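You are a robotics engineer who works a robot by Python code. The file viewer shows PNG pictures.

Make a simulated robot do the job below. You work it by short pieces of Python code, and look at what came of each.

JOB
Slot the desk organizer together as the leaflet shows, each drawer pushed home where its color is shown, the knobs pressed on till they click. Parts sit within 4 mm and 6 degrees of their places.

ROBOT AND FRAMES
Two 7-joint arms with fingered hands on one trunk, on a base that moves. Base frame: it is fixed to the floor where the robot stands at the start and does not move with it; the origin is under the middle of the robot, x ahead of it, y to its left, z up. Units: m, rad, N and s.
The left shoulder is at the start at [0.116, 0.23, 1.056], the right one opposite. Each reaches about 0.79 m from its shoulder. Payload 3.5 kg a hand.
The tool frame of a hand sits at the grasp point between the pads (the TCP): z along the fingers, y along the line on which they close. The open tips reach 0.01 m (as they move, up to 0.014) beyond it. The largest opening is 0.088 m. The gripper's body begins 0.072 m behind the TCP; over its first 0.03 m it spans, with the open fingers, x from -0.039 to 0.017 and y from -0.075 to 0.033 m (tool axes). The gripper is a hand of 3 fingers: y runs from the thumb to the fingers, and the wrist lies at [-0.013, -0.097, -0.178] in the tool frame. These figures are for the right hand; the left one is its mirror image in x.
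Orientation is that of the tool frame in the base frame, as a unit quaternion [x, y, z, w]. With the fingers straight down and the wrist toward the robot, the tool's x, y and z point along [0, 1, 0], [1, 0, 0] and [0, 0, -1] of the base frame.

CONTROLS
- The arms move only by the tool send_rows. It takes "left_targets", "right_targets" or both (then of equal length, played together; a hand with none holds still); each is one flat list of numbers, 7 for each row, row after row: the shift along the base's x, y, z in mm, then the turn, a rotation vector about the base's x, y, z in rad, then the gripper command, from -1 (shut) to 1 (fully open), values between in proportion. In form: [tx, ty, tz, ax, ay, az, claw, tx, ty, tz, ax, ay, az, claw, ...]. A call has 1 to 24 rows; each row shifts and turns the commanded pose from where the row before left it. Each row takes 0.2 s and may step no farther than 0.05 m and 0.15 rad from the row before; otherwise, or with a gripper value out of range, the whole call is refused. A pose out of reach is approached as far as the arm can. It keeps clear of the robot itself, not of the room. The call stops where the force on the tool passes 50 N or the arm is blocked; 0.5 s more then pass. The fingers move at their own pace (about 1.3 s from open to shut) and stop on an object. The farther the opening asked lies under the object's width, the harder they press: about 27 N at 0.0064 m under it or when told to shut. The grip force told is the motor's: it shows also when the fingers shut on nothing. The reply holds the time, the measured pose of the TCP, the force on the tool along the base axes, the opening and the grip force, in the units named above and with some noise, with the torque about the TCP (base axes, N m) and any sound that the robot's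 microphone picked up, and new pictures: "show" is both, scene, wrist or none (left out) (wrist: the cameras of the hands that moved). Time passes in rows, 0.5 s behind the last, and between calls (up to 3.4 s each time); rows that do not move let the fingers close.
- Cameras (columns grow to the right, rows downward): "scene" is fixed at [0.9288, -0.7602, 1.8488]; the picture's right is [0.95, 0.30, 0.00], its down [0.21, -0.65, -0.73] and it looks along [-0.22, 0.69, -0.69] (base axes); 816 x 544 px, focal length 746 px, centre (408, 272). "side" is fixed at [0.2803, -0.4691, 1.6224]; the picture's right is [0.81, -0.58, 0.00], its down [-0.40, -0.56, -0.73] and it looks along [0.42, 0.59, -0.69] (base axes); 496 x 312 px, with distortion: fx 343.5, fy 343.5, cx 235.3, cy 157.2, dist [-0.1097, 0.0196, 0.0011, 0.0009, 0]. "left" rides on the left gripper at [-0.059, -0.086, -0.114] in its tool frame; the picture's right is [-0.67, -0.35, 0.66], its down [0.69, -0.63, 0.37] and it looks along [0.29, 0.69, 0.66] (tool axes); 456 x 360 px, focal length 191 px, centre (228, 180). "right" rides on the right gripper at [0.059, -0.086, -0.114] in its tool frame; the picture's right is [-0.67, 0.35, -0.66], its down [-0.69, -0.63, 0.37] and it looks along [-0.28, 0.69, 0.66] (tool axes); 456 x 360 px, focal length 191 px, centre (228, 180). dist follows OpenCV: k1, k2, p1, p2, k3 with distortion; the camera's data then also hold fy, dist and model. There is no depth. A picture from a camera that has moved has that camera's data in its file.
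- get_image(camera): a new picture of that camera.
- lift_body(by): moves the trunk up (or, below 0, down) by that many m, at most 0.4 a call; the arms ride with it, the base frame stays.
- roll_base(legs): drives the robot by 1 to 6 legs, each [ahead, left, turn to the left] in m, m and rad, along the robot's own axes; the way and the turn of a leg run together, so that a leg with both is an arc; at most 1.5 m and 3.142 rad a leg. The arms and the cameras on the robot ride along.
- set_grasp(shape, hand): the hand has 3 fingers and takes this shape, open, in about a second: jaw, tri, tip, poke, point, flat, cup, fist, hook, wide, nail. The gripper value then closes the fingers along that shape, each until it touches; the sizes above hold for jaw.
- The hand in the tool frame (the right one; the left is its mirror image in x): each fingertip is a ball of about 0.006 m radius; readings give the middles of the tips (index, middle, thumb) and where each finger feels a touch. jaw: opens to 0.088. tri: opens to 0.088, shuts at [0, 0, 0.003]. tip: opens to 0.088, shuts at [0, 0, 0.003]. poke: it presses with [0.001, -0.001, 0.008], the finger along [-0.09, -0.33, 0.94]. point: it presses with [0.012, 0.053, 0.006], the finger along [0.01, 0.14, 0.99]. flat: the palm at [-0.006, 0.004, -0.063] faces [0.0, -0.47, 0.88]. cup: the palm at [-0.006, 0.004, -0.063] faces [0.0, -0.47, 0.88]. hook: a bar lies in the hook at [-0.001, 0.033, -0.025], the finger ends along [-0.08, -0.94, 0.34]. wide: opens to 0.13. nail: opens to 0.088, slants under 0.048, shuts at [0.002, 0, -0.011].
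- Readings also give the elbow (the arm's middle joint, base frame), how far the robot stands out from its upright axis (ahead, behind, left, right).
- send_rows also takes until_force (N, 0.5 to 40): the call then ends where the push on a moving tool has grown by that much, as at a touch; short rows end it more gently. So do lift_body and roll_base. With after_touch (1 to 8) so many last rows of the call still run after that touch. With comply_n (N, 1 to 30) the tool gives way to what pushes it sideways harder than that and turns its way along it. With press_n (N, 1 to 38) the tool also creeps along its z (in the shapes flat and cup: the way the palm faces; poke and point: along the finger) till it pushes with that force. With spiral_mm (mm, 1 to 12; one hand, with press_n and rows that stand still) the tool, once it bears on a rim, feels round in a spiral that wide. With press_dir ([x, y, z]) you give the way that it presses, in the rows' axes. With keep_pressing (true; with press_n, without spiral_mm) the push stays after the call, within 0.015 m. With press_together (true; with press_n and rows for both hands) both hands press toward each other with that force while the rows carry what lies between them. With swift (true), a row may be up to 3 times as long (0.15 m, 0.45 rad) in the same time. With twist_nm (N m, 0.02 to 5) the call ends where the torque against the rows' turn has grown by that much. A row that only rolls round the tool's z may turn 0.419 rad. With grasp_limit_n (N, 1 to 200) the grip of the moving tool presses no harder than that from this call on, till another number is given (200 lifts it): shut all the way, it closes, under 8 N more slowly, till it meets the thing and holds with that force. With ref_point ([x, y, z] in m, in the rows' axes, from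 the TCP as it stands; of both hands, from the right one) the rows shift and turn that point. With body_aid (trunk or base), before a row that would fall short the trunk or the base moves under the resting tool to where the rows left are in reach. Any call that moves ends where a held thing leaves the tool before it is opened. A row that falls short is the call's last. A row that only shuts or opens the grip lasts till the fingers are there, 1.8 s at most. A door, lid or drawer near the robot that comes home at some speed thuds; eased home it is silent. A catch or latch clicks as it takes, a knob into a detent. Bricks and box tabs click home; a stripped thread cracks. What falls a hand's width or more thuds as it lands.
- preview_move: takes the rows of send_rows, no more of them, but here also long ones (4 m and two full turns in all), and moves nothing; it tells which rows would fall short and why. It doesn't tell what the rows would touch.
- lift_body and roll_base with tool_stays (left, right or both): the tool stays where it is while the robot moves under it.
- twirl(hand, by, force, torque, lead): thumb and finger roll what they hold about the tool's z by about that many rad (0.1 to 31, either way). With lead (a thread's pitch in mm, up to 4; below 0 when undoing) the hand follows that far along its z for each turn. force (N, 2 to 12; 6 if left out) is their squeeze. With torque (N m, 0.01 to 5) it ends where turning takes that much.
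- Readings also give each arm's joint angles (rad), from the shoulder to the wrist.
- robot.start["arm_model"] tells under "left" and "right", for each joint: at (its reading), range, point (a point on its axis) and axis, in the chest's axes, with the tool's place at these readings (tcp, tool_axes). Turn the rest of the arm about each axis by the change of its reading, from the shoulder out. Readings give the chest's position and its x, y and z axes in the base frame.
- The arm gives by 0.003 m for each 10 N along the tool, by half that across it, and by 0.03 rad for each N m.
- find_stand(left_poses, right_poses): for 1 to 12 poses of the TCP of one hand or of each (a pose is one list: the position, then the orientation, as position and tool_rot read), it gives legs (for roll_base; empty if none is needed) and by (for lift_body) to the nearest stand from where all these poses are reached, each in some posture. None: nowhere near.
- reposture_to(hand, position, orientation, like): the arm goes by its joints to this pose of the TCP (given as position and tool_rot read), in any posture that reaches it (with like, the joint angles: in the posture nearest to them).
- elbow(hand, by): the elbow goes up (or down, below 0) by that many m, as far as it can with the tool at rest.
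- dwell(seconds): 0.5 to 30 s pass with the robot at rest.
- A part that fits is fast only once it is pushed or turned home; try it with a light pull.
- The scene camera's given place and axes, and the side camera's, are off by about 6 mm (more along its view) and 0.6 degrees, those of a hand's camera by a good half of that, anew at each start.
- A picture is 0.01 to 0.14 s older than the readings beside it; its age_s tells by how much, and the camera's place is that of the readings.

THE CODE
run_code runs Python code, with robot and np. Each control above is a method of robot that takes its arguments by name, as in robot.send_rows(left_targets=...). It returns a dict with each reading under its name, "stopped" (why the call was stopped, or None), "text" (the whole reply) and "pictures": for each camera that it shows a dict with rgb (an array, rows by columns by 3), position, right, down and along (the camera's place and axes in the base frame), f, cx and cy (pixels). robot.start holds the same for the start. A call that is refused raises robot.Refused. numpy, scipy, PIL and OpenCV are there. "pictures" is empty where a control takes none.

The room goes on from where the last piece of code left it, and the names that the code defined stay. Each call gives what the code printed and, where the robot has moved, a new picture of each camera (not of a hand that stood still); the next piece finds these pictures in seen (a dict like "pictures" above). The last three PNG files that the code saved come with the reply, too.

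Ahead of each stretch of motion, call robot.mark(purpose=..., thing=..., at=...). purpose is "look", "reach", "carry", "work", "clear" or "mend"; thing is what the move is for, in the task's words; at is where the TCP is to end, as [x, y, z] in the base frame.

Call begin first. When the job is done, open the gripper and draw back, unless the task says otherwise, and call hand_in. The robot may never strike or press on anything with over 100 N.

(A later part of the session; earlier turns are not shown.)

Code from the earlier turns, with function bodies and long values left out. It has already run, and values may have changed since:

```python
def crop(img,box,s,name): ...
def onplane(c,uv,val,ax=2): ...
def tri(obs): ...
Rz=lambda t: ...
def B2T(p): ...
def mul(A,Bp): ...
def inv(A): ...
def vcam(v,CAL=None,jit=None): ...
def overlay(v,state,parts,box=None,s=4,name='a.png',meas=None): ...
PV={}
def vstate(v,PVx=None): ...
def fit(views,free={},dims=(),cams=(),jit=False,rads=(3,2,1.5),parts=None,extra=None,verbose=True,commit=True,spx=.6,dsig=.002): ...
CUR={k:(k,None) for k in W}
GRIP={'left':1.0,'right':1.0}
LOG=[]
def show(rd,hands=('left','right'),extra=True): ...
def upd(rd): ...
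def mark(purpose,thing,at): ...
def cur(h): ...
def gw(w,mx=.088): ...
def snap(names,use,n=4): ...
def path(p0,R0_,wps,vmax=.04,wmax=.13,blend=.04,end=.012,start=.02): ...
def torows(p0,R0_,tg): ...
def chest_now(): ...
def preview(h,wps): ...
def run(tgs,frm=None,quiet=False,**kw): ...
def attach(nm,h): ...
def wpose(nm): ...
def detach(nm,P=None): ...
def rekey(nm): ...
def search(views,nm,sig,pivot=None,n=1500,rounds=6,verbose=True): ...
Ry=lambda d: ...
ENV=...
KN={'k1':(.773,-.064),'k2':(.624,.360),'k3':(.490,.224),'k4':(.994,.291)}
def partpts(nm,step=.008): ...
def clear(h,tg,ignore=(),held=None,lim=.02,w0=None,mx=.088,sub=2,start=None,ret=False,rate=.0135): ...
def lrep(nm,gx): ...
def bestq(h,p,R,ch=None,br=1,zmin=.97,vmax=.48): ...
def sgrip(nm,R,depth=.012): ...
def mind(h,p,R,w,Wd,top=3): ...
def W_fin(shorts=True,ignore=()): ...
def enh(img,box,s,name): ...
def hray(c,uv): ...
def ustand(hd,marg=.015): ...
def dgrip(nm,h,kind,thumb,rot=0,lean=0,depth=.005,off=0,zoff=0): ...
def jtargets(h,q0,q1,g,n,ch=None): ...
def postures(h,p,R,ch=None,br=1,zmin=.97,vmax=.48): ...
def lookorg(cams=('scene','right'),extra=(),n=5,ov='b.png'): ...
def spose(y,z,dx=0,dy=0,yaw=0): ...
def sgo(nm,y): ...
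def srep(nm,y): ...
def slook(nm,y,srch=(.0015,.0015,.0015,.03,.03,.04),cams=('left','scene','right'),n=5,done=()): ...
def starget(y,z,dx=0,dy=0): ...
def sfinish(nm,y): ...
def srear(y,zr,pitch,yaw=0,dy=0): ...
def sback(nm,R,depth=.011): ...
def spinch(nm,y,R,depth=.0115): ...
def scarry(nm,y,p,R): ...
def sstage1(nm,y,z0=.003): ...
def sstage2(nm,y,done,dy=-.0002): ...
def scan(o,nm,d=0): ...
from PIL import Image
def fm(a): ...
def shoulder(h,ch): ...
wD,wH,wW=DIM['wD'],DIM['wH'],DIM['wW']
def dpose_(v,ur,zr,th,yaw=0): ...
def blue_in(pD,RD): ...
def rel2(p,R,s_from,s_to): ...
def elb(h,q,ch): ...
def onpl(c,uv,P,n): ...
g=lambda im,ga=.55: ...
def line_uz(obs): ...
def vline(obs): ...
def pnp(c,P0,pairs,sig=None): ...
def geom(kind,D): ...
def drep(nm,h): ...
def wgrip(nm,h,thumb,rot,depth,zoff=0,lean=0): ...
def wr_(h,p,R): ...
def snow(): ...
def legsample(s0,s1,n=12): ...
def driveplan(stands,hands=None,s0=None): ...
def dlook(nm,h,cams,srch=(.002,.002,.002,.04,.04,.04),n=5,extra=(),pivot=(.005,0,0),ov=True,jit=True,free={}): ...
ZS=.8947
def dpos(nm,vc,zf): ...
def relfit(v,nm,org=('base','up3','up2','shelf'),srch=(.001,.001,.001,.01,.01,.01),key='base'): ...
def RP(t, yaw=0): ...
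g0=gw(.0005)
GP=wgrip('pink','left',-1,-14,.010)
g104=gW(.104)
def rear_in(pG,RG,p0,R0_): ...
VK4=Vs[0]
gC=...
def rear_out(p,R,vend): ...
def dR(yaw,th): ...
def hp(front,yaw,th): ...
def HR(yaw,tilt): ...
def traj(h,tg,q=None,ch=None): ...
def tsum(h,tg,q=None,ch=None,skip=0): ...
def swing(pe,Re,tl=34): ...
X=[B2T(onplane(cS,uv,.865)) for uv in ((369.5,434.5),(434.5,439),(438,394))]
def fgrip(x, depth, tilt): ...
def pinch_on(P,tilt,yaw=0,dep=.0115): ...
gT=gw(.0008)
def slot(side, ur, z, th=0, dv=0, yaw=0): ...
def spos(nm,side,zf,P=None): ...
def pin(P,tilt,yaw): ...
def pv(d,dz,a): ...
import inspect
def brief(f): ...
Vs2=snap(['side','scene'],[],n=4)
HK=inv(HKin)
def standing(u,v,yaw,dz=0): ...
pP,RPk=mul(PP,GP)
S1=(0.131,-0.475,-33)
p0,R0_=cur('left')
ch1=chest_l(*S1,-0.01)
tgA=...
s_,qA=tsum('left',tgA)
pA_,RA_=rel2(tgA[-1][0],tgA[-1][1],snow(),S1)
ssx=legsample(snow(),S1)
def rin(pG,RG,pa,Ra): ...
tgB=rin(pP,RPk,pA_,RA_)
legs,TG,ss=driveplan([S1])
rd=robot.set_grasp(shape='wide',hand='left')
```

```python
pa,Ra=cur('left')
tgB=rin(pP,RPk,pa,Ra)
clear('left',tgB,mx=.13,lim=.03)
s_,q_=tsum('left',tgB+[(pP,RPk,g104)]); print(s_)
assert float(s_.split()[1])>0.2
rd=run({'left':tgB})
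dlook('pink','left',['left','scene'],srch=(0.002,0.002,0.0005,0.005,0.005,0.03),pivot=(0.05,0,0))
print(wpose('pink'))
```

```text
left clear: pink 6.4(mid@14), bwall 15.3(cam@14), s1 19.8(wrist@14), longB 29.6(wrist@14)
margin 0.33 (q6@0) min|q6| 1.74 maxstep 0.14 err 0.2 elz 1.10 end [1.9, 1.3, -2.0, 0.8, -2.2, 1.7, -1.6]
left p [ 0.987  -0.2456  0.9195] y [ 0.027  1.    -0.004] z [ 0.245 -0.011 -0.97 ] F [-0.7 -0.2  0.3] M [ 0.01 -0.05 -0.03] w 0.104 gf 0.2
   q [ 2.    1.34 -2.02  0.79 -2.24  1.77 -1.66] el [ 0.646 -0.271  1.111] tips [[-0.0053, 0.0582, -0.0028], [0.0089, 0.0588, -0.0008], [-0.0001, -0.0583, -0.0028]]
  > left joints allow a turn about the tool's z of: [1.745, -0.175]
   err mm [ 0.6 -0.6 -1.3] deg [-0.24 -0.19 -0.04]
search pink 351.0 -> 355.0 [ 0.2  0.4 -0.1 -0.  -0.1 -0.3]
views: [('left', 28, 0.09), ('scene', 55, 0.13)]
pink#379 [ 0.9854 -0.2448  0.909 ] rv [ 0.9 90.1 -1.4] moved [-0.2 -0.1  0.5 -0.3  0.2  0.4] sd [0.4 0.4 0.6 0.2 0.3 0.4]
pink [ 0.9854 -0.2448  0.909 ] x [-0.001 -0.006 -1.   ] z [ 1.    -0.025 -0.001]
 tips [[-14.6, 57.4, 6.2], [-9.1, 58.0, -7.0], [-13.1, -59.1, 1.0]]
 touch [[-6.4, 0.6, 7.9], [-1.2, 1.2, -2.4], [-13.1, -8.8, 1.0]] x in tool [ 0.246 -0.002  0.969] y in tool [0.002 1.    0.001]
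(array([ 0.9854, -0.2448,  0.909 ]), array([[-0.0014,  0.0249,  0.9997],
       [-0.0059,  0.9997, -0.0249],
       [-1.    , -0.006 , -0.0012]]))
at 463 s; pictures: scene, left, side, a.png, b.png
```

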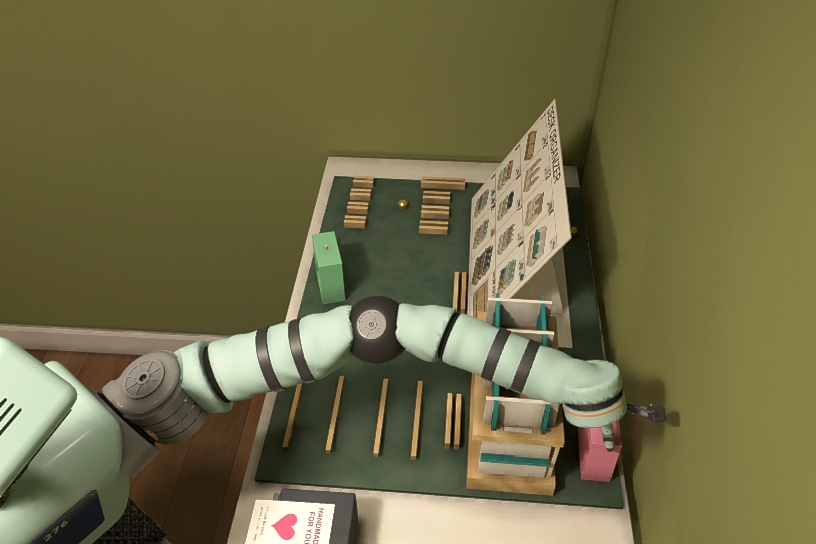

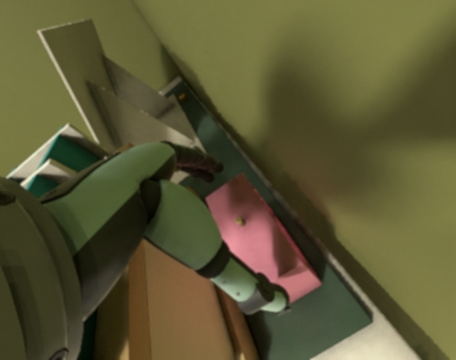

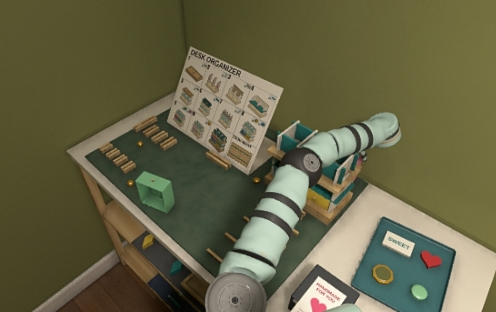

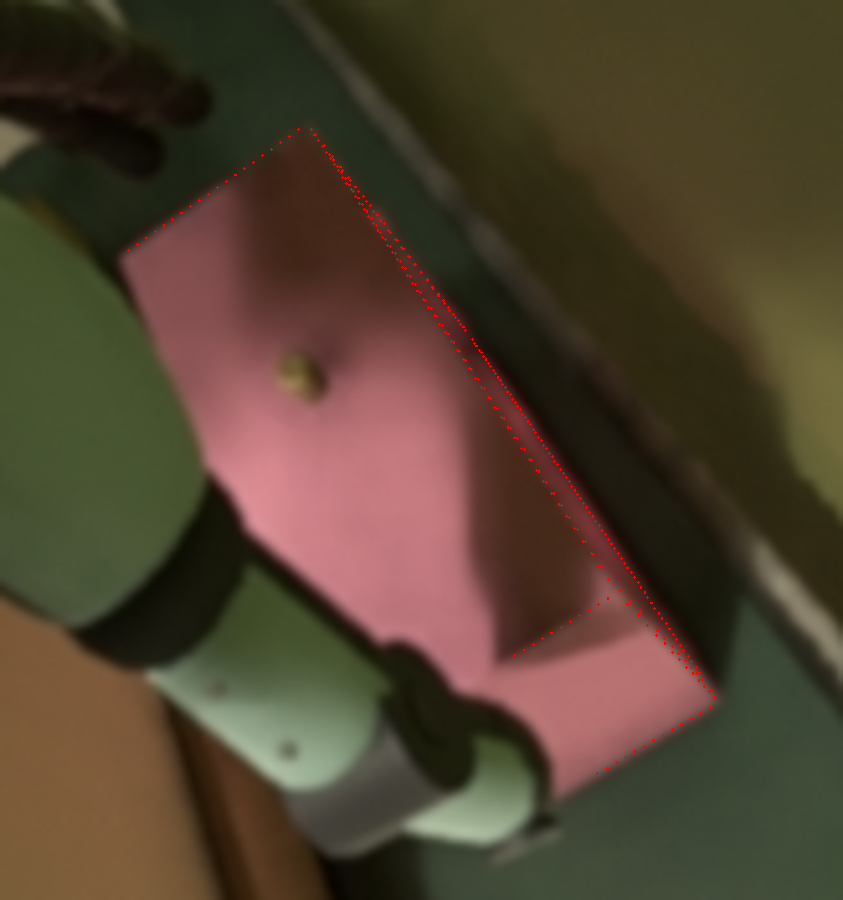

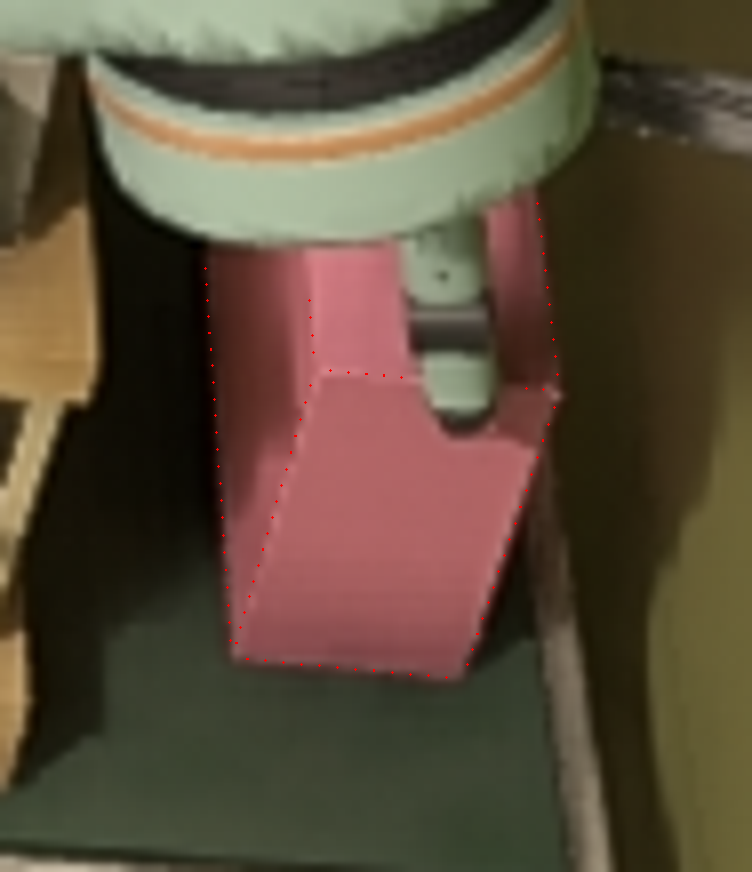

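```python
VK4b=snap(['left'],[],n=8)[0]
crop(g(VK4b['cam']['rgb']),(150,60,220,130),12,'a.png')
print(gC,(gC+1)/2*.13,len(LOG),type(LOG[-1]))
try:
    for r_ in LOG[-60:]:
        if isinstance(r_,dict) and r_.get('left_shape')=='wide': print(r_['time_s'],r_['left_grip_width'],r_['left_gripper_force'],r_['left_position'],r_['left_fingertips'][2])
except Exception as e: print(e)
PP=wpose('pink'); PP=standing(PP[0][0],PP[0][1],-1.4)
pP,RPk=mul(PP,GP)
QS=standing(0.71,-0.385,90,-0.0025)
def carryP(PP,QS):
    W_=[mul(standing(0.985,-0.25,-1.4,0.024),GP),mul(standing(0.975,-0.405,0,0.032),GP),mul(standing(0.90,-0.425,25,0.034),GP),mul(standing(0.78,-0.405,72,0.032),GP),mul(standing(QS[0][0],QS[0][1],90,0.018),GP),mul(QS,GP)]
    return path(*mul(PP,GP),[w+(gC,) for w in W_],vmax=0.03,blend=0.025,start=0.008,end=0.006)
tgC=carryP(PP,QS); print(len(tgC))
clear('left',tgC,ignore=('pink',),held=('pink',inv(GP)),start=(pP,RPk),w0=0.094,mx=.094/((gC+1)/2),lim=.03)
s_,qC=tsum('left',tgC); print(s_)
print([round(float(np.linalg.norm(wr_('left',t[0],t[1])-shoulder('left',chest_now()))),3) for t in tgC])
print(bestq('left',*mul(QS,HK)))
```

```text
0.2923076923076924 0.084 216 <class 'dict'>
396.8 0.1276 0.0 [0.7496, 0.0047, 1.0548] [0.0005, -0.0701, -0.012]
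398.5 0.1289 0.1 [0.7512, 0.0045, 1.0554] [0.0002, -0.0711, -0.0135]
400.0 0.1289 0.1 [0.8352, -0.0474, 1.0548] [0.0002, -0.0711, -0.0135]
402.6 0.1045 0.2 [0.981, 0.0764, 0.9218] [0.0, -0.0579, -0.0034]
404.7 0.1045 0.1 [0.9828, 0.0751, 0.8967] [0.0, -0.0579, -0.0034]
406.0 0.0931 7.1 [0.9821, 0.0747, 0.898] [0.0006, -0.0532, 0.0002]
407.0 0.0921 10.0 [0.9834, 0.0738, 0.9186] [0.0006, -0.0532, 0.0002]
409.1 0.0923 10.0 [0.9262, 0.0495, 1.1169] [0.0006, -0.0532, 0.0002]
411.3 0.0919 9.5 [0.686, 0.0428, 1.1171] [0.0006, -0.0532, 0.0002]
416.1 0.0806 0.1 [0.7256, -0.1046, 0.9316] [-0.0003, -0.0484, 0.0013]
418.2 0.1034 0.0 [0.706, -0.0882, 0.8512] [-0.0004, -0.0614, -0.0043]
419.3 0.0913 5.1 [0.7038, -0.0865, 0.8542] [0.0026, -0.058, -0.0016]
420.5 0.0911 8.6 [0.7067, -0.0895, 0.8673] [0.0014, -0.0542, -0.0007]
422.8 0.0804 0.1 [0.7772, -0.0989, 0.8806] [0.0003, -0.0474, 0.0023]
426.2 0.0871 0.0 [0.7161, -0.0998, 0.8821] [-0.0006, -0.0508, 0.0002]
459.3 0.1227 0.0 [0.8811, -0.2745, 0.9857] [0.0002, -0.067, -0.0088]
463.3 0.104 0.2 [1.0164, -0.0386, 0.9195] [-0.0001, -0.0583, -0.0028]
21
left clear: table* -2.5(held@20), tray* 3.9(held@17), s1 10.6(wrist@0), bwall 15.4(cam@0), longB 19.9(wrist@0), longA 27.4(cam@20), bbox 28.6(mid@20), top 29.2(mid@7)
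margin 0.05 (q6@16) min|q6| 1.74 maxstep 0.25 err 0.1 elz 1.09 end [1.7, 1.5, -1.5, 1.6, -2.0, 2.6, 0.1]
[0.584, 0.586, 0.587, 0.589, 0.593, 0.599, 0.602, 0.6, 0.596, 0.591, 0.586, 0.58, 0.574, 0.566, 0.557, 0.547, 0.53, 0.507, 0.486, 0.477, 0.476]
0.66(q4 1.9 q7 1.1)
at 463 s; pictures: a.png
```

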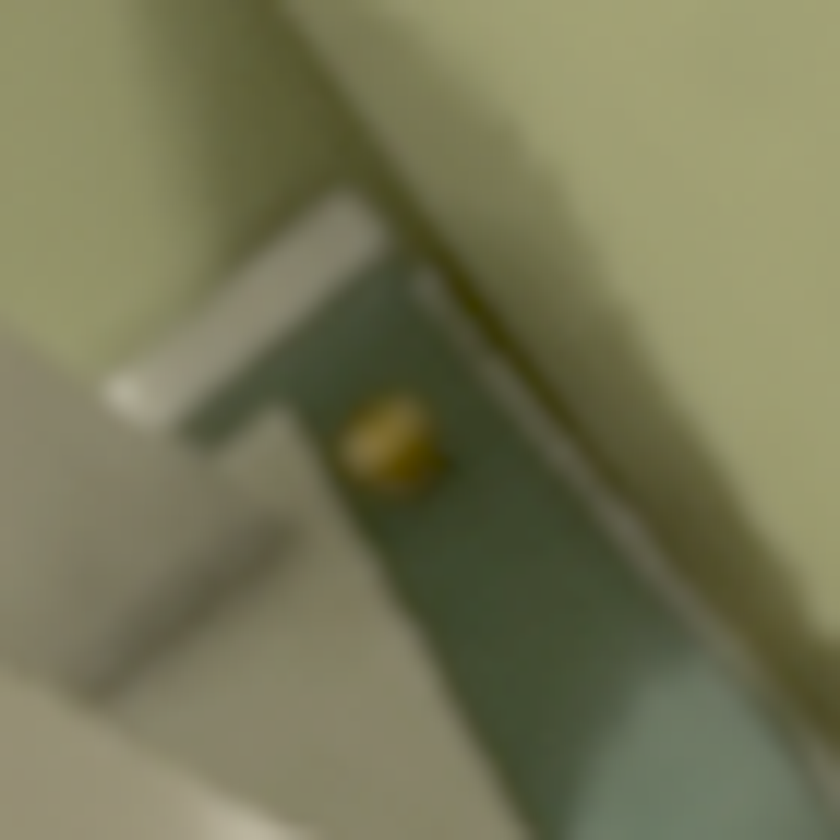

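```python
def carryP(PP,QS,yw):
    W_=[mul(standing(0.985,-0.25,-1.4,0.020),GP),mul(standing(0.966,-0.395,0,0.022),GP),mul(standing(0.89,-0.415,0.3*yw,0.022),GP),mul(standing(0.79,-0.40,0.75*yw,0.022),GP),mul(standing(QS[0][0],QS[0][1],yw,0.014),GP),mul(QS,GP)]
    return path(*mul(PP,GP),[w+(gC,) for w in W_],vmax=0.03,blend=0.025,start=0.008,end=0.006)
ENV['tray']=((0.66,-0.72,0.80),(0.80,-0.443,0.823)); ENV['tray2']=((0.80,-0.72,0.80),(0.93,-0.425,0.823)); ENV['sweet']=((0.83,-0.56,0.80),(0.89,-0.455,0.832))
for (u,v_,yw) in [(0.71,-0.385,90),(0.71,-0.39,105),(0.71,-0.39,120),(0.72,-0.39,135)]:
    QS=standing(u,v_,yw,-0.0025)
    tgC=carryP(PP,QS,yw); print(u,v_,yw,len(tgC))
    clear('left',tgC,ignore=('pink',),held=('pink',inv(GP)),start=(pP,RPk),w0=0.094,mx=.094/((gC+1)/2),lim=.025)
    s_,qC=tsum('left',tgC); print(s_)
    print('  hook',bestq('left',*mul(QS,HK)), np.round(wr_('left',*mul(QS,HK)),3), max(round(float(np.linalg.norm(wr_('left',t[0],t[1])-shoulder('left',chest_now()))),3) for t in tgC))
c1=vcam(VK4b); c2=vcam(VK4)
crop(g(VK4['cam']['rgb']),(170,70,240,140),12,'a.png')
```

```text
0.71 -0.385 90 21
left clear: table* -2.5(held@20), sweet* 0.7(held@10), tray2* 7.4(held@16), s1 10.6(wrist@0), bwall 15.4(cam@0), top 15.7(mid@7), tray* 16.1(held@16), longB 19.8(wrist@0)
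margin 0.11 (q6@16) min|q6| 1.74 maxstep 0.24 err 0.1 elz 1.10 end [1.8, 1.5, -1.5, 1.6, -1.9, 2.6, 0.1]
  hook 0.66(q4 1.9 q7 1.1) [ 0.723 -0.204  0.931] 0.59
0.71 -0.39 105 23
left clear: table* -2.5(held@22), sweet* 0.7(held@11), tray2* 7.8(held@18), s1 10.6(wrist@0), bwall 15.4(cam@0), top 16.4(mid@7), longA 17.2(cam@22), tray* 19.4(held@21), longB 19.8(wrist@0)
margin 0.05 (q6@17) min|q6| 1.74 maxstep 0.27 err 0.1 elz 1.08 end [1.6, 1.6, -1.3, 1.5, -1.8, 2.5, 0.4]
  hook 0.47(q4 2.0 q7 1.2) [ 0.676 -0.212  0.931] 0.591
0.71 -0.39 120 25
left clear: table* -2.5(held@24), sweet* 0.7(held@12), tray2* 9.5(held@18), tray* 10.2(held@23), s1 10.6(wrist@0), bwall 15.4(cam@0), top 17.0(mid@7), longB 19.8(wrist@0), longA 21.2(cam@22)
margin 0.05 (q6@15) min|q6| 1.74 maxstep 0.28 err 0.2 elz 1.08 end [1.6, 1.6, -1.2, 1.6, -1.6, 2.3, 0.7]
  hook 0.28(q4 2.2 q7 1.2) [ 0.631 -0.227  0.931] 0.595
0.72 -0.39 135 27
left clear: table* -2.5(held@26), sweet* 0.8(held@14), tray* 4.0(held@25), tray2* 9.7(held@10), s1 10.6(wrist@0), bwall 15.4(cam@0), top 17.3(mid@7), longB 19.8(wrist@0), longA 20.2(cam@23)
margin 0.05 (q6@14) min|q6| 1.74 maxstep 0.28 err 0.2 elz 1.09 end [1.7, 1.7, -1.4, 1.5, -1.4, 2.0, 1.0]
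  hook 0.15(q4 2.4 q7 -1.0) [ 0.601 -0.253  0.931] 0.603
at 463 s; pictures: a.png
```

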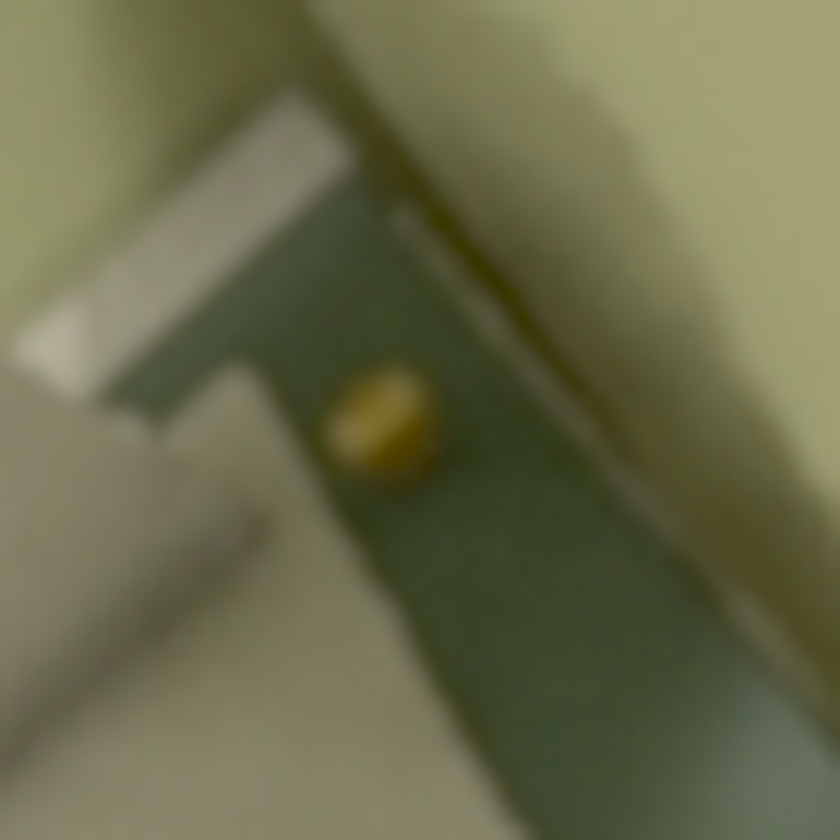

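```python
QS=standing(0.705,-0.385,90,-0.0025)
def carryP(PP,QS,G=GP):
    W_=[mul(standing(0.985,-0.25,-1.4,0.020),G),mul(standing(0.967,-0.395,0,0.025),G),mul(standing(0.885,-0.412,25,0.028),G),mul(standing(0.78,-0.40,62,0.022),G),mul(standing(QS[0][0],QS[0][1],90,0.012),G),mul(QS,G)]
    return path(*mul(PP,G),[w+(gC,) for w in W_],vmax=0.03,blend=0.025,start=0.008,end=0.006)
tgC=carryP(PP,QS); print(len(tgC))
clear('left',tgC,ignore=('pink',),held=('pink',inv(GP)),start=(pP,RPk),w0=0.094,mx=.094/((gC+1)/2),lim=.03)
s_,qC=tsum('left',tgC); print(s_)
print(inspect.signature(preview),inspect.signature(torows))
r_=preview({'left':[(pP,RPk,g104)]+tgC})
print(r_)
X=tri([(c1,(150+390/12,60+445/12)),(c2,(170+385/12,70+425/12))]); print(X)
for c_,uv in [(c1,(150+390/12-.5,60+445/12-.5)),(c2,(170+385/12-.5,70+425/12-.5))]:
    for z_ in (0.820,0.824): print(z_,B2T(onplane(c_,uv,z_)))
```

```text
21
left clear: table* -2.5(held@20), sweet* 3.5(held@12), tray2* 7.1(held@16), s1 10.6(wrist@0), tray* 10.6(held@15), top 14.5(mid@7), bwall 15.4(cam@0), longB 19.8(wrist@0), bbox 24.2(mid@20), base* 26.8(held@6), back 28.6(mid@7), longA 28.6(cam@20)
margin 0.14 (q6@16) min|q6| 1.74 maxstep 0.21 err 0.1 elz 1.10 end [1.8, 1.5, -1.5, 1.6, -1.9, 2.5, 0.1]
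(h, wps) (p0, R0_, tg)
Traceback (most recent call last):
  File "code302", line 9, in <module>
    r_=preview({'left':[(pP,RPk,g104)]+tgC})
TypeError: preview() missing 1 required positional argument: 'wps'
at 463 s; pictures: none, as the robot has not moved
```

```python
pa,Ra=cur('left')
rows=torows(pa,Ra,[(pP,RPk,g104)]+tgC)
rows=list(np.array(rows,float).ravel())
r_=robot.preview_move(left_targets=rows); print(r_['text'])
X=tri([(c1,(150+390/12-.5,60+445/12-.5)),(c2,(170+385/12-.5,70+425/12-.5))]); print(X)
for c_,uv in [(c1,(150+390/12-.5,60+445/12-.5)),(c2,(170+385/12-.5,70+425/12-.5))]:
    for z_ in (0.820,0.824): print(z_,B2T(onplane(c_,uv,z_)))
```

```text
every row is in reach
left fingertips at the last pose, as now bent (base frame): [[0.711, -0.239, 0.901], [0.712, -0.252, 0.897], [0.825, -0.22, 0.901]]
(array([0.9125, 0.4855, 0.8263]), [array([ 0.3, -0.2]), array([-0.3,  0.3])])
0.82 [0.9908 0.3068 0.82  ]
0.824 [0.9912 0.2954 0.824 ]
0.82 [0.993  0.3032 0.82  ]
0.824 [0.9933 0.294  0.824 ]
at 463 s; pictures: scene, side
```

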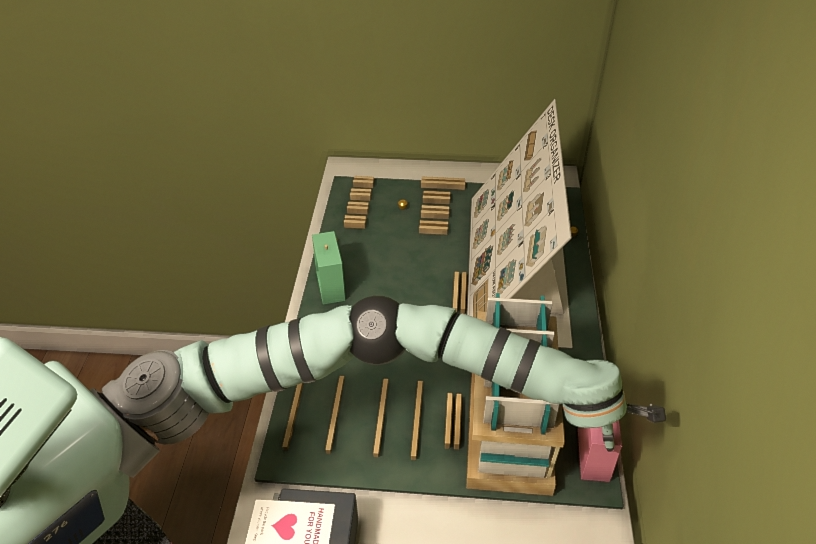

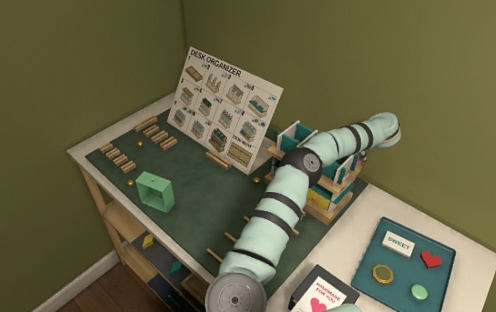

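```python
KN['k4']=(0.992,0.295)
pa,Ra=cur('left')
rd=run({'left':[(pP+[0,0,0.012],RPk,g104),(pP+[0,0,0.003],RPk,g104),(pP,RPk,g104),(pP,RPk,gC),(pP,RPk,gC),(pP,RPk,gC)]},grasp_limit_n=10)
assert not rd['stopped'] and 0.088<rd['left_grip_width']<0.097 and rd['left_gripper_force']>5
print(rd['left_touch'])
attach('pink','left')
mark('carry','pink drawer',mul(QS,GP)[0])
rd=run({'left':tgC})
print(rd['left_touch'])
```

```text
left p [ 0.9854 -0.2466  0.9012] y [0.026 1.    0.002] z [ 0.241 -0.004 -0.97 ] F [ 1.1 -0.7  1.7] M [-0.09 -0.03 -0.04] w 0.0915 gf 9.5
   q [ 1.96  1.34 -2.01  0.82 -2.23  1.74 -1.61] el [ 0.644 -0.269  1.104] tips [[-0.0048, 0.0526, 0.0008], [0.009, 0.0506, 0.0018], [-0.0006, -0.0534, -0.0001]]
  > left_mean force: [0.13, -0.33, 2.17]
  > left_touch: [[-0.0054, 0.0465, -0.0059], [0.0091, 0.047, 0.0018], [-0.0003, -0.0472, -0.0065]]
  > right_mean force: [0.09, 0.1, -0.14]
  > left joints allow a turn about the tool's z of: [1.745, -0.175]
   err mm [-0.9 -1.8  2.1] deg [ 0.13  0.04 -0.1 ]
[[-0.0054, 0.0465, -0.0059], [0.0091, 0.047, 0.0018], [-0.0003, -0.0472, -0.0065]]
STOPPED: stopped in row 11 (left hand): the held thing left the tool; the commanded pose is now the measured one
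left p [ 0.9042 -0.4065  0.9256] y [-0.351  0.937  0.002] z [ 0.228  0.087 -0.97 ] F [ 0.4 -0.4  0.3] M [-0.01 -0.01  0.01] w 0.0809 gf 0.0
   q [ 2.17  1.08 -2.15  0.95 -2.26  2.31 -1.31] el [ 0.649 -0.351  1.137] tips [[-0.0049, 0.0476, 0.003], [0.0094, 0.048, 0.0039], [-0.0002, -0.0483, 0.0025]]
  > left joints allow a turn about the tool's z of: [2.443, -0.524]
  > stopped in row 11 (left hand): the held thing left the tool; the commanded pose is now the measured one
   err mm [199.2 -22.5  29. ] deg [  0.18  -0.01 -69.48]
[[-0.0054, 0.0465, -0.0059], [0.0091, 0.047, 0.0018], [-0.0003, -0.0472, -0.0065]]
at 468 s; pictures: scene, left, side
```

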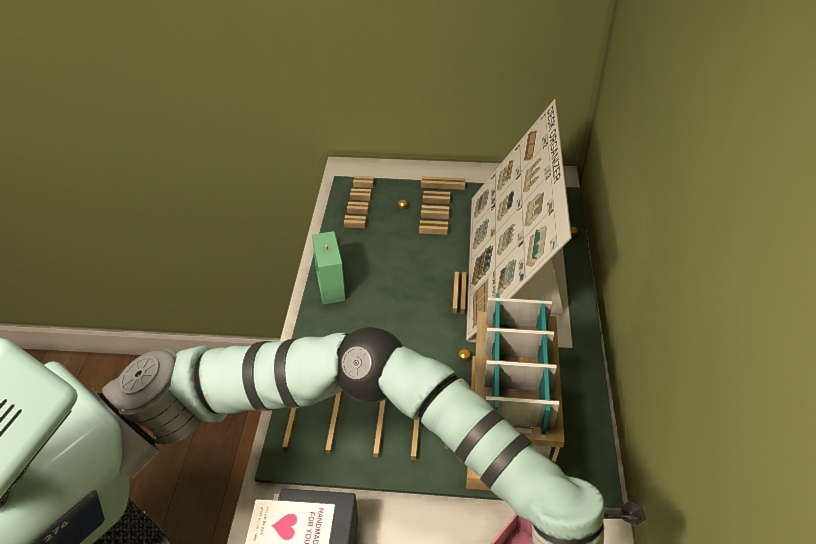

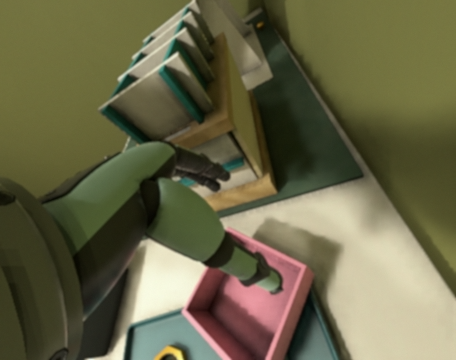

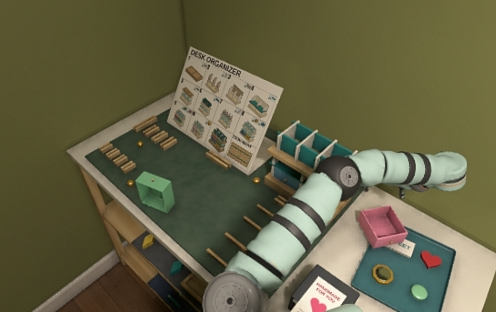

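```python
print(rd['text'][-600:])
prev_side=Vs2[0]['cam']['rgb']
Vp=snap(['left','side','scene'],[],n=8)
crop(g(Vp[0]['cam']['rgb'],0.7),(110,190,370,360),4,'a.png')
A=np.array(Image.fromarray(np.clip(prev_side[190:312,340:496],0,255).astype('uint8')).resize((780,610),Image.LANCZOS))
B=np.array(Image.fromarray(np.clip(Vp[1]['cam']['rgb'][190:312,340:496],0,255).astype('uint8')).resize((780,610),Image.LANCZOS))
Image.fromarray(np.hstack([A,B])).save('b.png')
```

```text
0.0106, 0.015, 0.0033], [-0.0005, -0.0168, 0.0018]]
right_joint angles: [2.47, 1.688, -1.693, 2.077, -2.004, 1.546, -2.681]
right_elbow: [0.2528, -0.9719, 1.1642]
left joints allow a turn about the tool's z of: [2.443, -0.524]
trunk travel left (down, up): [-0.113, 0.341]
robot x, y, heading: [0.2259, -0.4362, -0.369]
stands out: [0.727, 0.265, 0.516, 0.562]
chest position: [0.2904, -0.4613, 1.0253]
chest axes: [[0.8889, -0.3407, -0.3062], [0.3579, 0.9338, -0.0001], [0.2859, -0.1094, 0.952]]
stopped in row 11 (left hand): the held thing left the tool; the commanded pose is now the measured one
at 468 s; pictures: a.png, b.png
```

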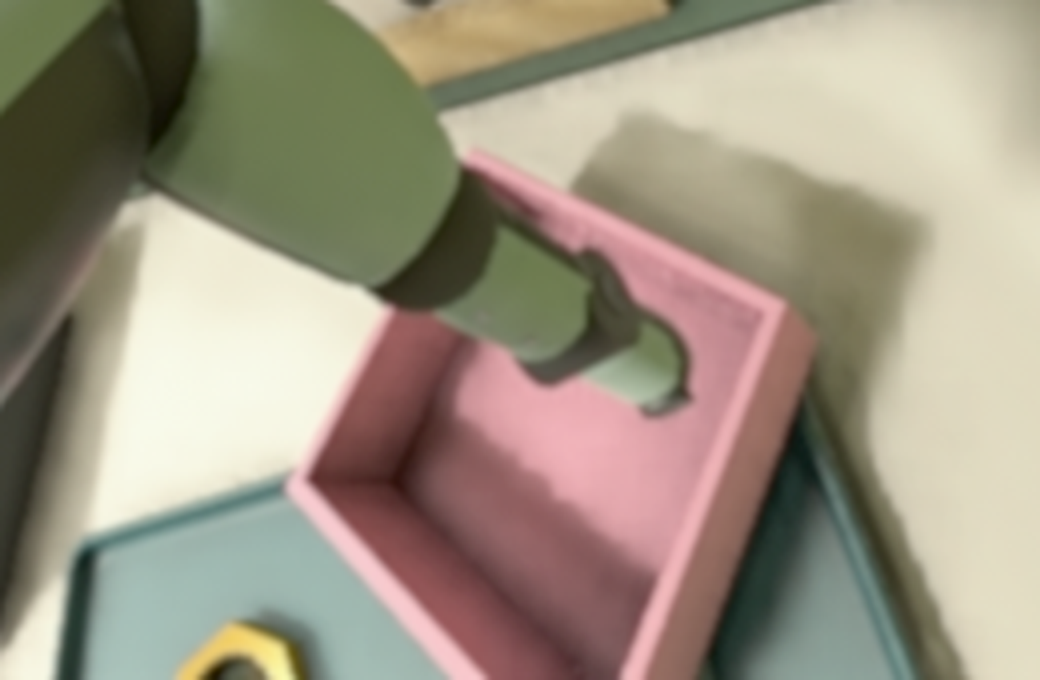

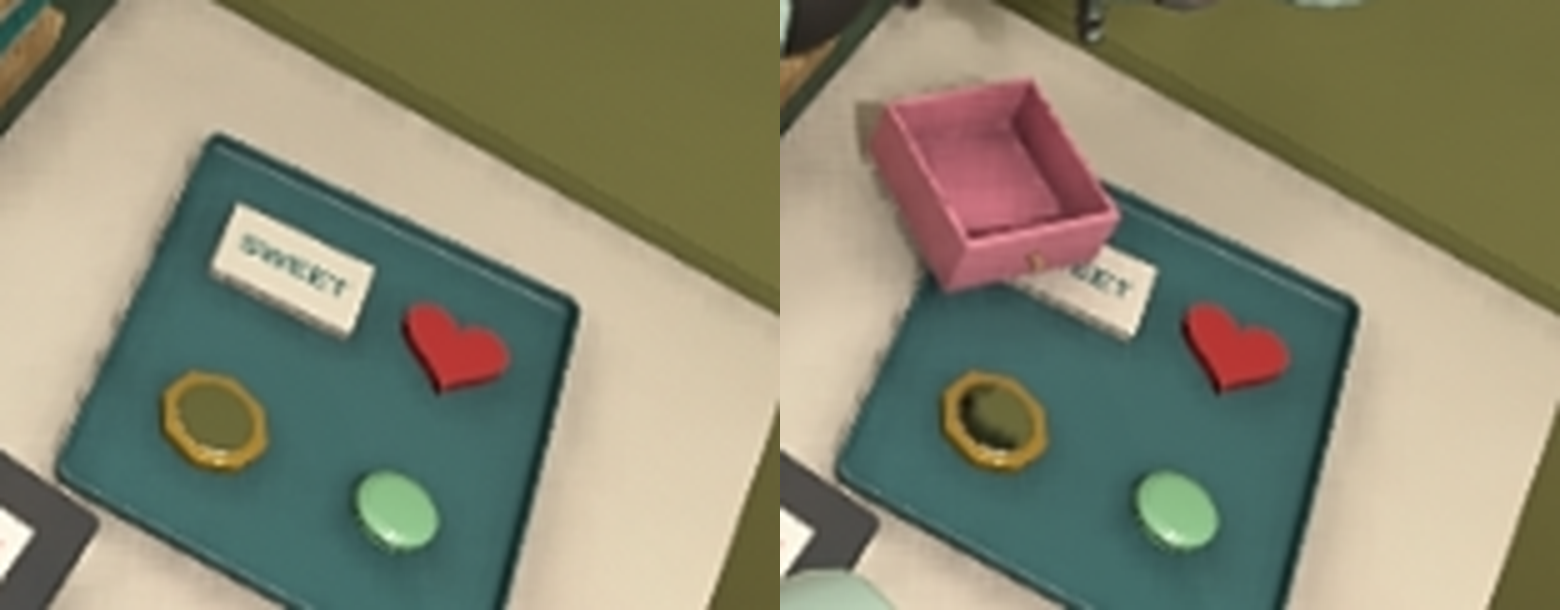

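```python
cL=vcam(Vp[0]); cSd=vcam(Vp[1])
uvA,uvB,uvC=(227.0,227.0),(305.4,265.3),(181.3,311.3)
for z_ in (0.862,0.868,0.874):
    A_,B_,C_=[B2T(onplane(cL,uv,z_)) for uv in (uvA,uvB,uvC)]
    print(z_,A_,B_,C_,np.linalg.norm(A_-B_),np.linalg.norm(A_-C_))
for uv in [(890,105),(1033,80),(1120,212),(965,238)]:
    print(B2T(onplane(cSd,(340+(uv[0]-780)/5-.5,190+uv[1]/5-.5),0.868)))
A_,B_,C_=[B2T(onplane(cL,uv,0.868)) for uv in (uvA,uvB,uvC)]
xd_=(A_-C_)/np.linalg.norm(A_-C_); yw=np.degrees(np.arctan2(xd_[1],xd_[0])); print(yw)
R_=Rz(np.radians(yw))
P0_=(C_-R_[:,1]*wW/2-[0,0,wH/2],R_)
detach('pink',P0_)
dlook('pink','left',['left','side'],srch=(0.003,0.003,0.003,0.06,0.06,0.06),pivot=(0.05,0,0))
```

```text
0.862 [ 0.8601 -0.3799  0.862 ] [ 0.9346 -0.4336  0.862 ] [ 0.8029 -0.4577  0.862 ] 0.09181742488364779 0.09653357458243067
0.868 [ 0.8632 -0.3829  0.868 ] [ 0.9353 -0.4349  0.868 ] [ 0.8079 -0.4582  0.868 ] 0.08886424675725853 0.09342870814471217
0.874 [ 0.8663 -0.3859  0.874 ] [ 0.936  -0.4362  0.874 ] [ 0.8128 -0.4587  0.874 ] 0.08591106863086961 0.09032384170699356
[ 0.8504 -0.3799  0.868 ]
[ 0.9232 -0.4339  0.868 ]
[ 0.8696 -0.5101  0.868 ]
[ 0.7972 -0.453   0.868 ]
53.66365522495883
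search pink 275.5 -> 538.2 [-7.8  0.2 -9.7 -1.4 -0.   0.9]
views: [('left', 170, 0.13), ('side', 18, 0.24)]
pink#382 [ 0.8386 -0.4861  0.8382] rv [-1.   0.4 54. ] moved [-0.1  0.3  1.   0.3 -0.  -0.5] sd [0.5 0.4 0.7 0.7 0.5 0.3]
pink [ 0.8386 -0.4861  0.8382] x [ 0.587  0.809 -0.015] z [-0.001  0.019  1.   ]
 tips [[132.5, 29.2, 88.1], [121.4, 37.2, 83.7], [75.7, -48.1, 85.5]]
 touch [[130.3, 29.1, 96.8], [120.6, 36.4, 85.8], [74.4, -46.1, 94.3]] x in tool [-0.805  0.552  0.219] y in tool [ 0.539  0.834 -0.122]
at 468 s; pictures: a.png, b.png
```

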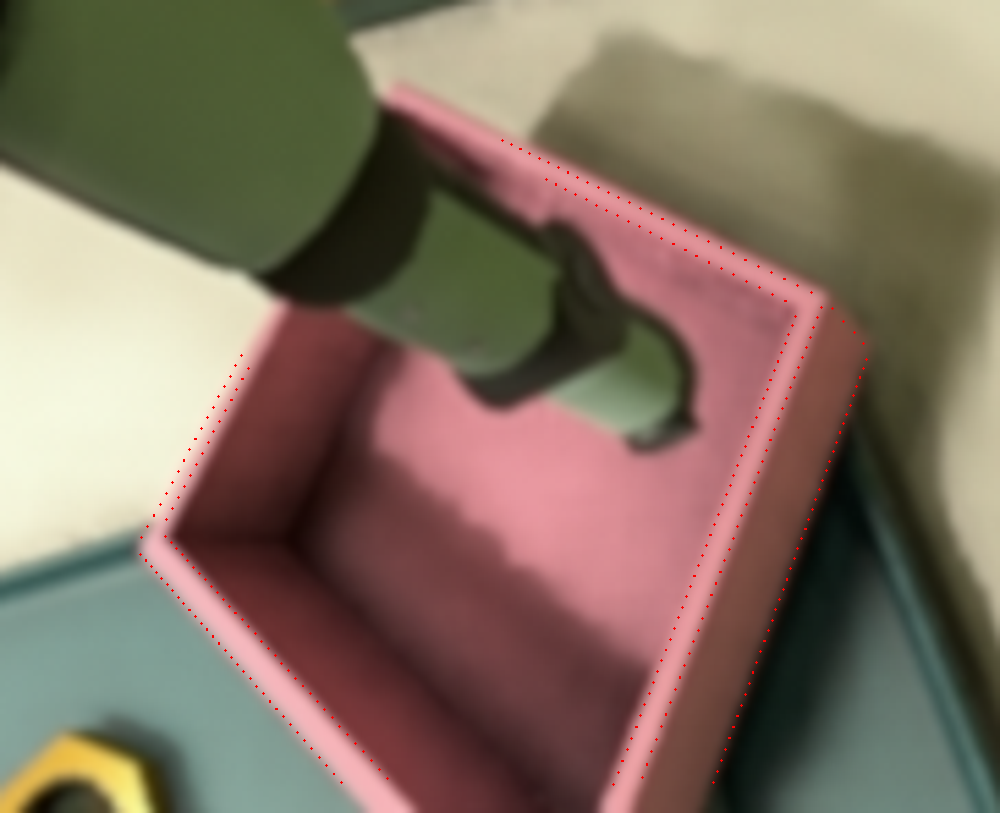

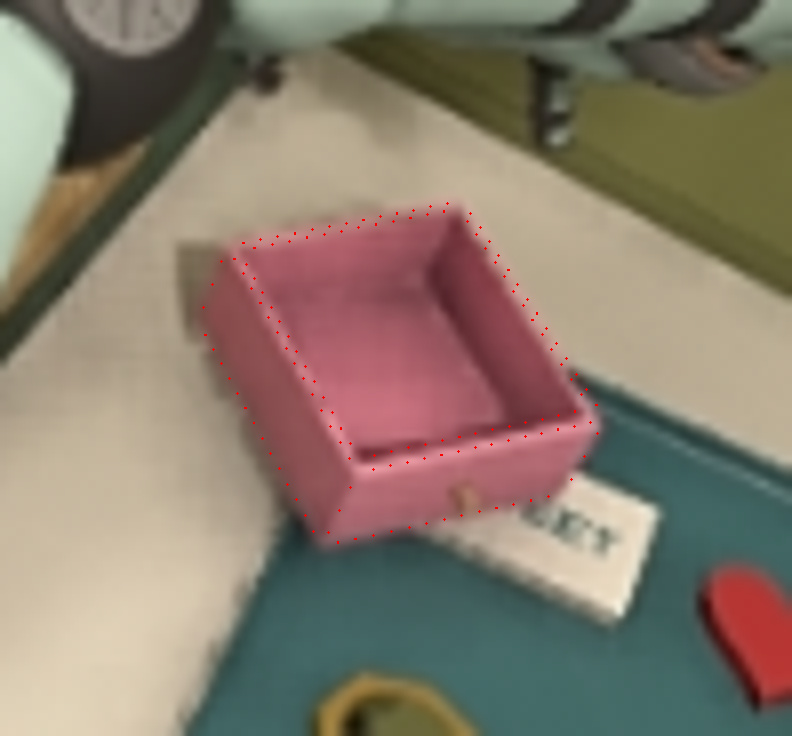

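```python
PK=wpose('pink')
pF,RF=pinch_on(PK,20,54); print(pF,RF)
pa,Ra=cur('left')
g24=gw(.024)
Rmid=Ry(-14)@HR(172,0)
tgD=path(pa,Ra,[(np.array([0.865,-0.455,0.915]),Rmid,g24),(pF+[0,0,0.035],RF,g24),(pF+[0,0,0.022],RF,g24)],vmax=0.035,wmax=0.14,blend=0.02,start=0.02,end=0.01)
print(len(tgD)); clear('left',tgD,w0=0.088,lim=.03)
s_,qD=tsum('left',tgD+[(pF,RF,g24)]); print(s_)
# held pose after droop: relative tilt 28
Gp=mul(inv(PK),pinch_on(PK,28,54))
def lying(u,v,z,yaw,pit=0): return (np.array([u,v,z]),Rz(np.radians(yaw))@Ry(pit))
Ppre=slot(1,0.778,ZS+0.001)
Ws=[(PK[0]+[0,0,0.03],PK[1]),lying(0.76,-0.46,0.90,35),lying(0.675,-0.34,0.917,10),lying(0.665,-0.20,0.918,0),Ppre]
tgE=path(pF,RF,[mul(w,Gp)+(gT,) for w in Ws],vmax=0.03,blend=0.03,start=0.008,end=0.008)
print(len(tgE)); clear('left',tgE,ignore=('pink',),held=('pink',inv(Gp)),start=(pF,RF),w0=0.003,lim=.03)
s_,qE=tsum('left',tgE,q=qD); print(s_)
tgI=[mul(slot(1,u,ZS+0.001),Gp)+(gT,) for u in np.arange(0.78,0.851,0.005)]
clear('left',tgI,ignore=('pink',),start=tgE[-1][:2],w0=0.003,lim=.03); print(tsum('left',tgI,q=qE))
```

```text
[ 0.8379 -0.4834  0.8515] [[ 0.809  -0.5523  0.201 ]
 [-0.5878 -0.7602  0.2767]
 [ 0.     -0.342  -0.9397]]
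18
left clear: pink 8.6(mid@17), sweet 26.1(mid@17), top 28.9(idx@0)
margin 0.29 (q6@5) min|q6| 1.83 maxstep 0.22 err 0.1 elz 1.05 end [1.6, 1.3, -1.2, 1.2, -1.8, 1.8, 1.2]
18
left clear: sweet* -11.6(held@0), tray2* -11.4(held@0), table* -4.4(held@0), tray* -2.0(held@0), top* 7.6(held@8), shelf* 8.4(held@7), sweet 11.1(idx@0), up1* 13.8(held@7), tray2 20.1(idx@0), yellow* 20.5(held@7), up2* 24.7(held@17), up3* 24.8(held@17), s1* 28.4(held@8), longA* 29.1(held@7), s3* 29.1(held@17), s4* 29.5(held@17)
margin 0.09 (q2@17) min|q6| 1.85 maxstep 0.14 err 0.1 elz 1.05 end [1.5, 2.5, -1.4, 1.9, -1.7, 1.9, -0.2]
left clear: top 18.4(thumb@14)
('margin 0.10 (q2@0) min|q6| 1.92 maxstep 0.02 err 0.1 elz 1.15 end [1.4, 2.2, -1.3, 1.7, -1.8, 2.0, -0.3]', array([ 1.4398,  2.2443, -1.3138,  1.6541, -1.762 ,  1.9767, -0.3159]))
at 468 s; pictures: none, as the robot has not moved
```

```python
mark('mend','pink drawer',pF)
rd=robot.set_grasp(shape='jaw',hand='left'); upd(rd); GRIP['left']=1
pa,Ra=cur('left')
tgD=path(pa,Ra,[(np.array([0.865,-0.455,0.915]),Rmid,g24),(pF+[0,0,0.035],RF,g24),(pF+[0,0,0.022],RF,g24)],vmax=0.035,wmax=0.14,blend=0.02,start=0.02,end=0.01)
rd=run({'left':tgD})
dlook('pink','left',['left'],srch=(0.002,0.002,0.002,0.02,0.02,0.02),pivot=(0.0,0,0))
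```

```text
left p [ 0.8387 -0.4833  0.8736] y [-0.554 -0.758 -0.344] z [ 0.206  0.275 -0.939] F [0.6 0.4 0.3] M [-0.04  0.03  0.03] w 0.0233 gf 0.0
   q [ 1.62  1.31 -1.16  1.22 -1.81  1.89  1.2 ] el [ 0.653 -0.265  1.058] tips [[-0.0045, 0.0183, 0.0036], [0.0094, 0.0177, 0.0029], [-0.0002, -0.0184, 0.0027]]
  > left joints allow a turn about the tool's z of: [5.061, -1.222]
   err mm [0.8 0.2 0.1] deg [-0.07 -0.26 -0.24]
search pink 553.6 -> 612.4 [ 0.9  0.2 -4.2  2.7 -0.5  0.1]
views: [('left', 248, 0.16)]
pink#383 [ 0.8391 -0.4861  0.8342] rv [ 1.2 -2.1 53.8] moved [-0.4 -0.2  0.2  0.3 -0.7 -0.3] sd [0.5 0.5 0.7 0.6 0.4 0.2]
pink [ 0.8391 -0.4861  0.8342] x [0.59  0.807 0.041] z [-0.023 -0.034  0.999]
 tips [[-12.6, 6.5, 30.3], [-12.3, -7.4, 31.2], [22.0, 2.3, 42.3]]
 touch [[-42.4, 7.5, 30.7], [-40.5, -7.1, 23.3], [46.7, 2.4, 59.9]] x in tool [-0.001 -0.952  0.305] y in tool [-1.    -0.001 -0.005]
at 474 s; pictures: scene, left, side, a.png
```

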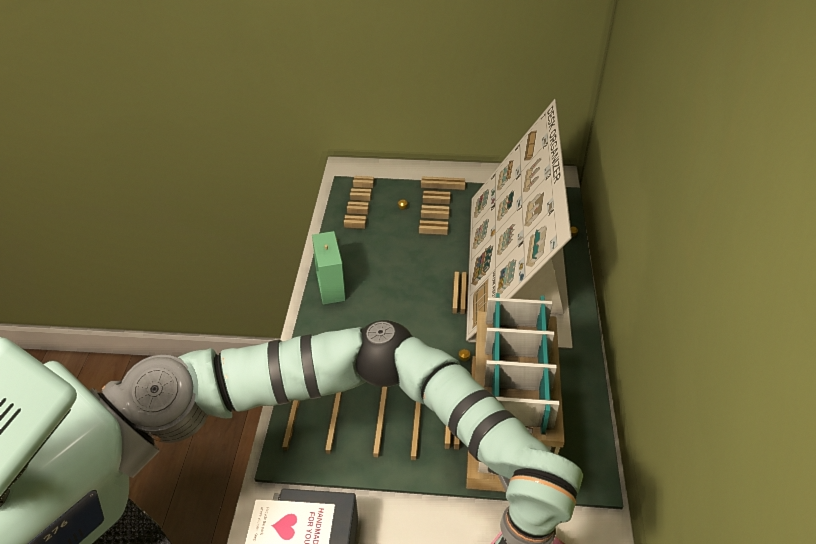

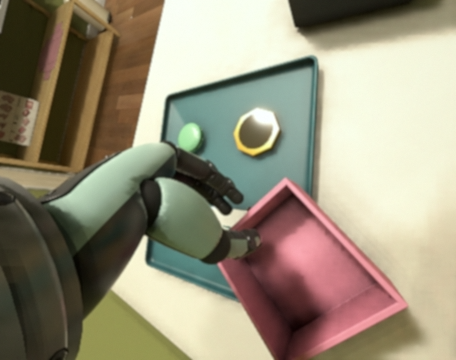

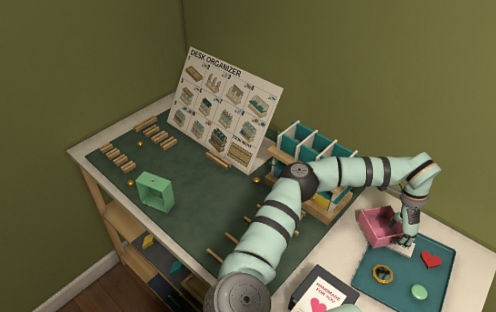

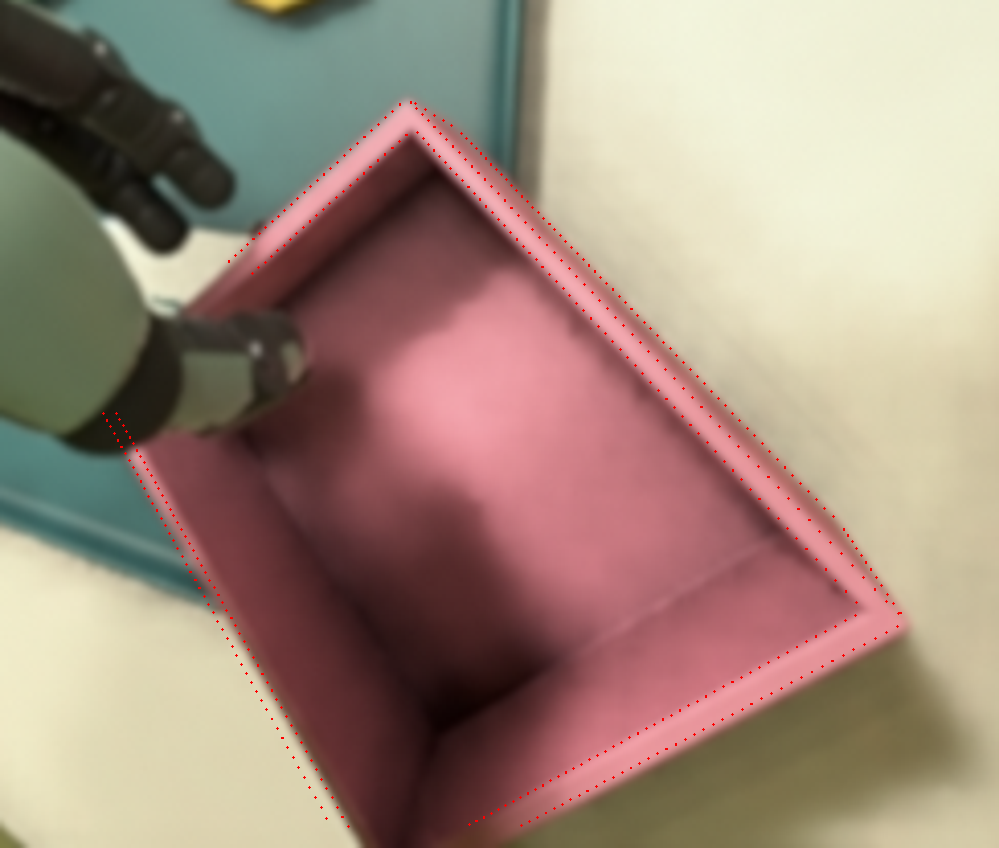

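```python
rekey('pink')
Vq=snap(['left'],['pink'],n=6)[0]
Vp0=dict(Vp[0]); Vp0['objs']=dict(Vq['objs']); Vp0['use']=['pink']
key=CUR['pink'][0]
crop(g(Vq['cam']['rgb'],0.7),(200,160,420,360),5,'b.png')
PV[key]=PK
search([Vq,Vp0],'pink',(0.003,0.003,0.003,0.04,0.04,0.03),pivot=(0.05,0,0),n=3000)
fit([Vq,Vp0],free={key:(0.002,0.002,0.002,0.03,0.03,0.03)},rads=(2,1.5,1.2),jit=True)
overlay(Vq,vstate(Vq),['pink'],box=(200,160,420,360),s=5,name='a.png')
drep('pink','left')
```

```text
search pink 926.0 -> 964.1 [ 0.3 -0.2 -0.3  0.3  0.5 -0. ]
views: [('left', 263, 0.2), ('left', 175, 0.16)]
pink#384 [ 0.839  -0.4861  0.8385] rv [-0.6  0.3 53.9] moved [ 0.   0.2  0.6  0.2 -0.4 -0.2] sd [0.4 0.4 0.6 0.5 0.4 0.2]
pink [ 0.839  -0.4861  0.8385] x [ 0.589  0.808 -0.008] z [-0.001  0.011  1.   ]
 tips [[-14.0, 6.2, 25.3], [-13.7, -7.7, 26.2], [20.1, 1.8, 39.1]]
 touch [[-43.7, 7.2, 24.3], [-41.5, -7.3, 16.9], [43.8, 1.8, 57.8]] x in tool [-0.002 -0.936  0.352] y in tool [-1.     0.003  0.002]
at 474 s; pictures: b.png, a.png
```

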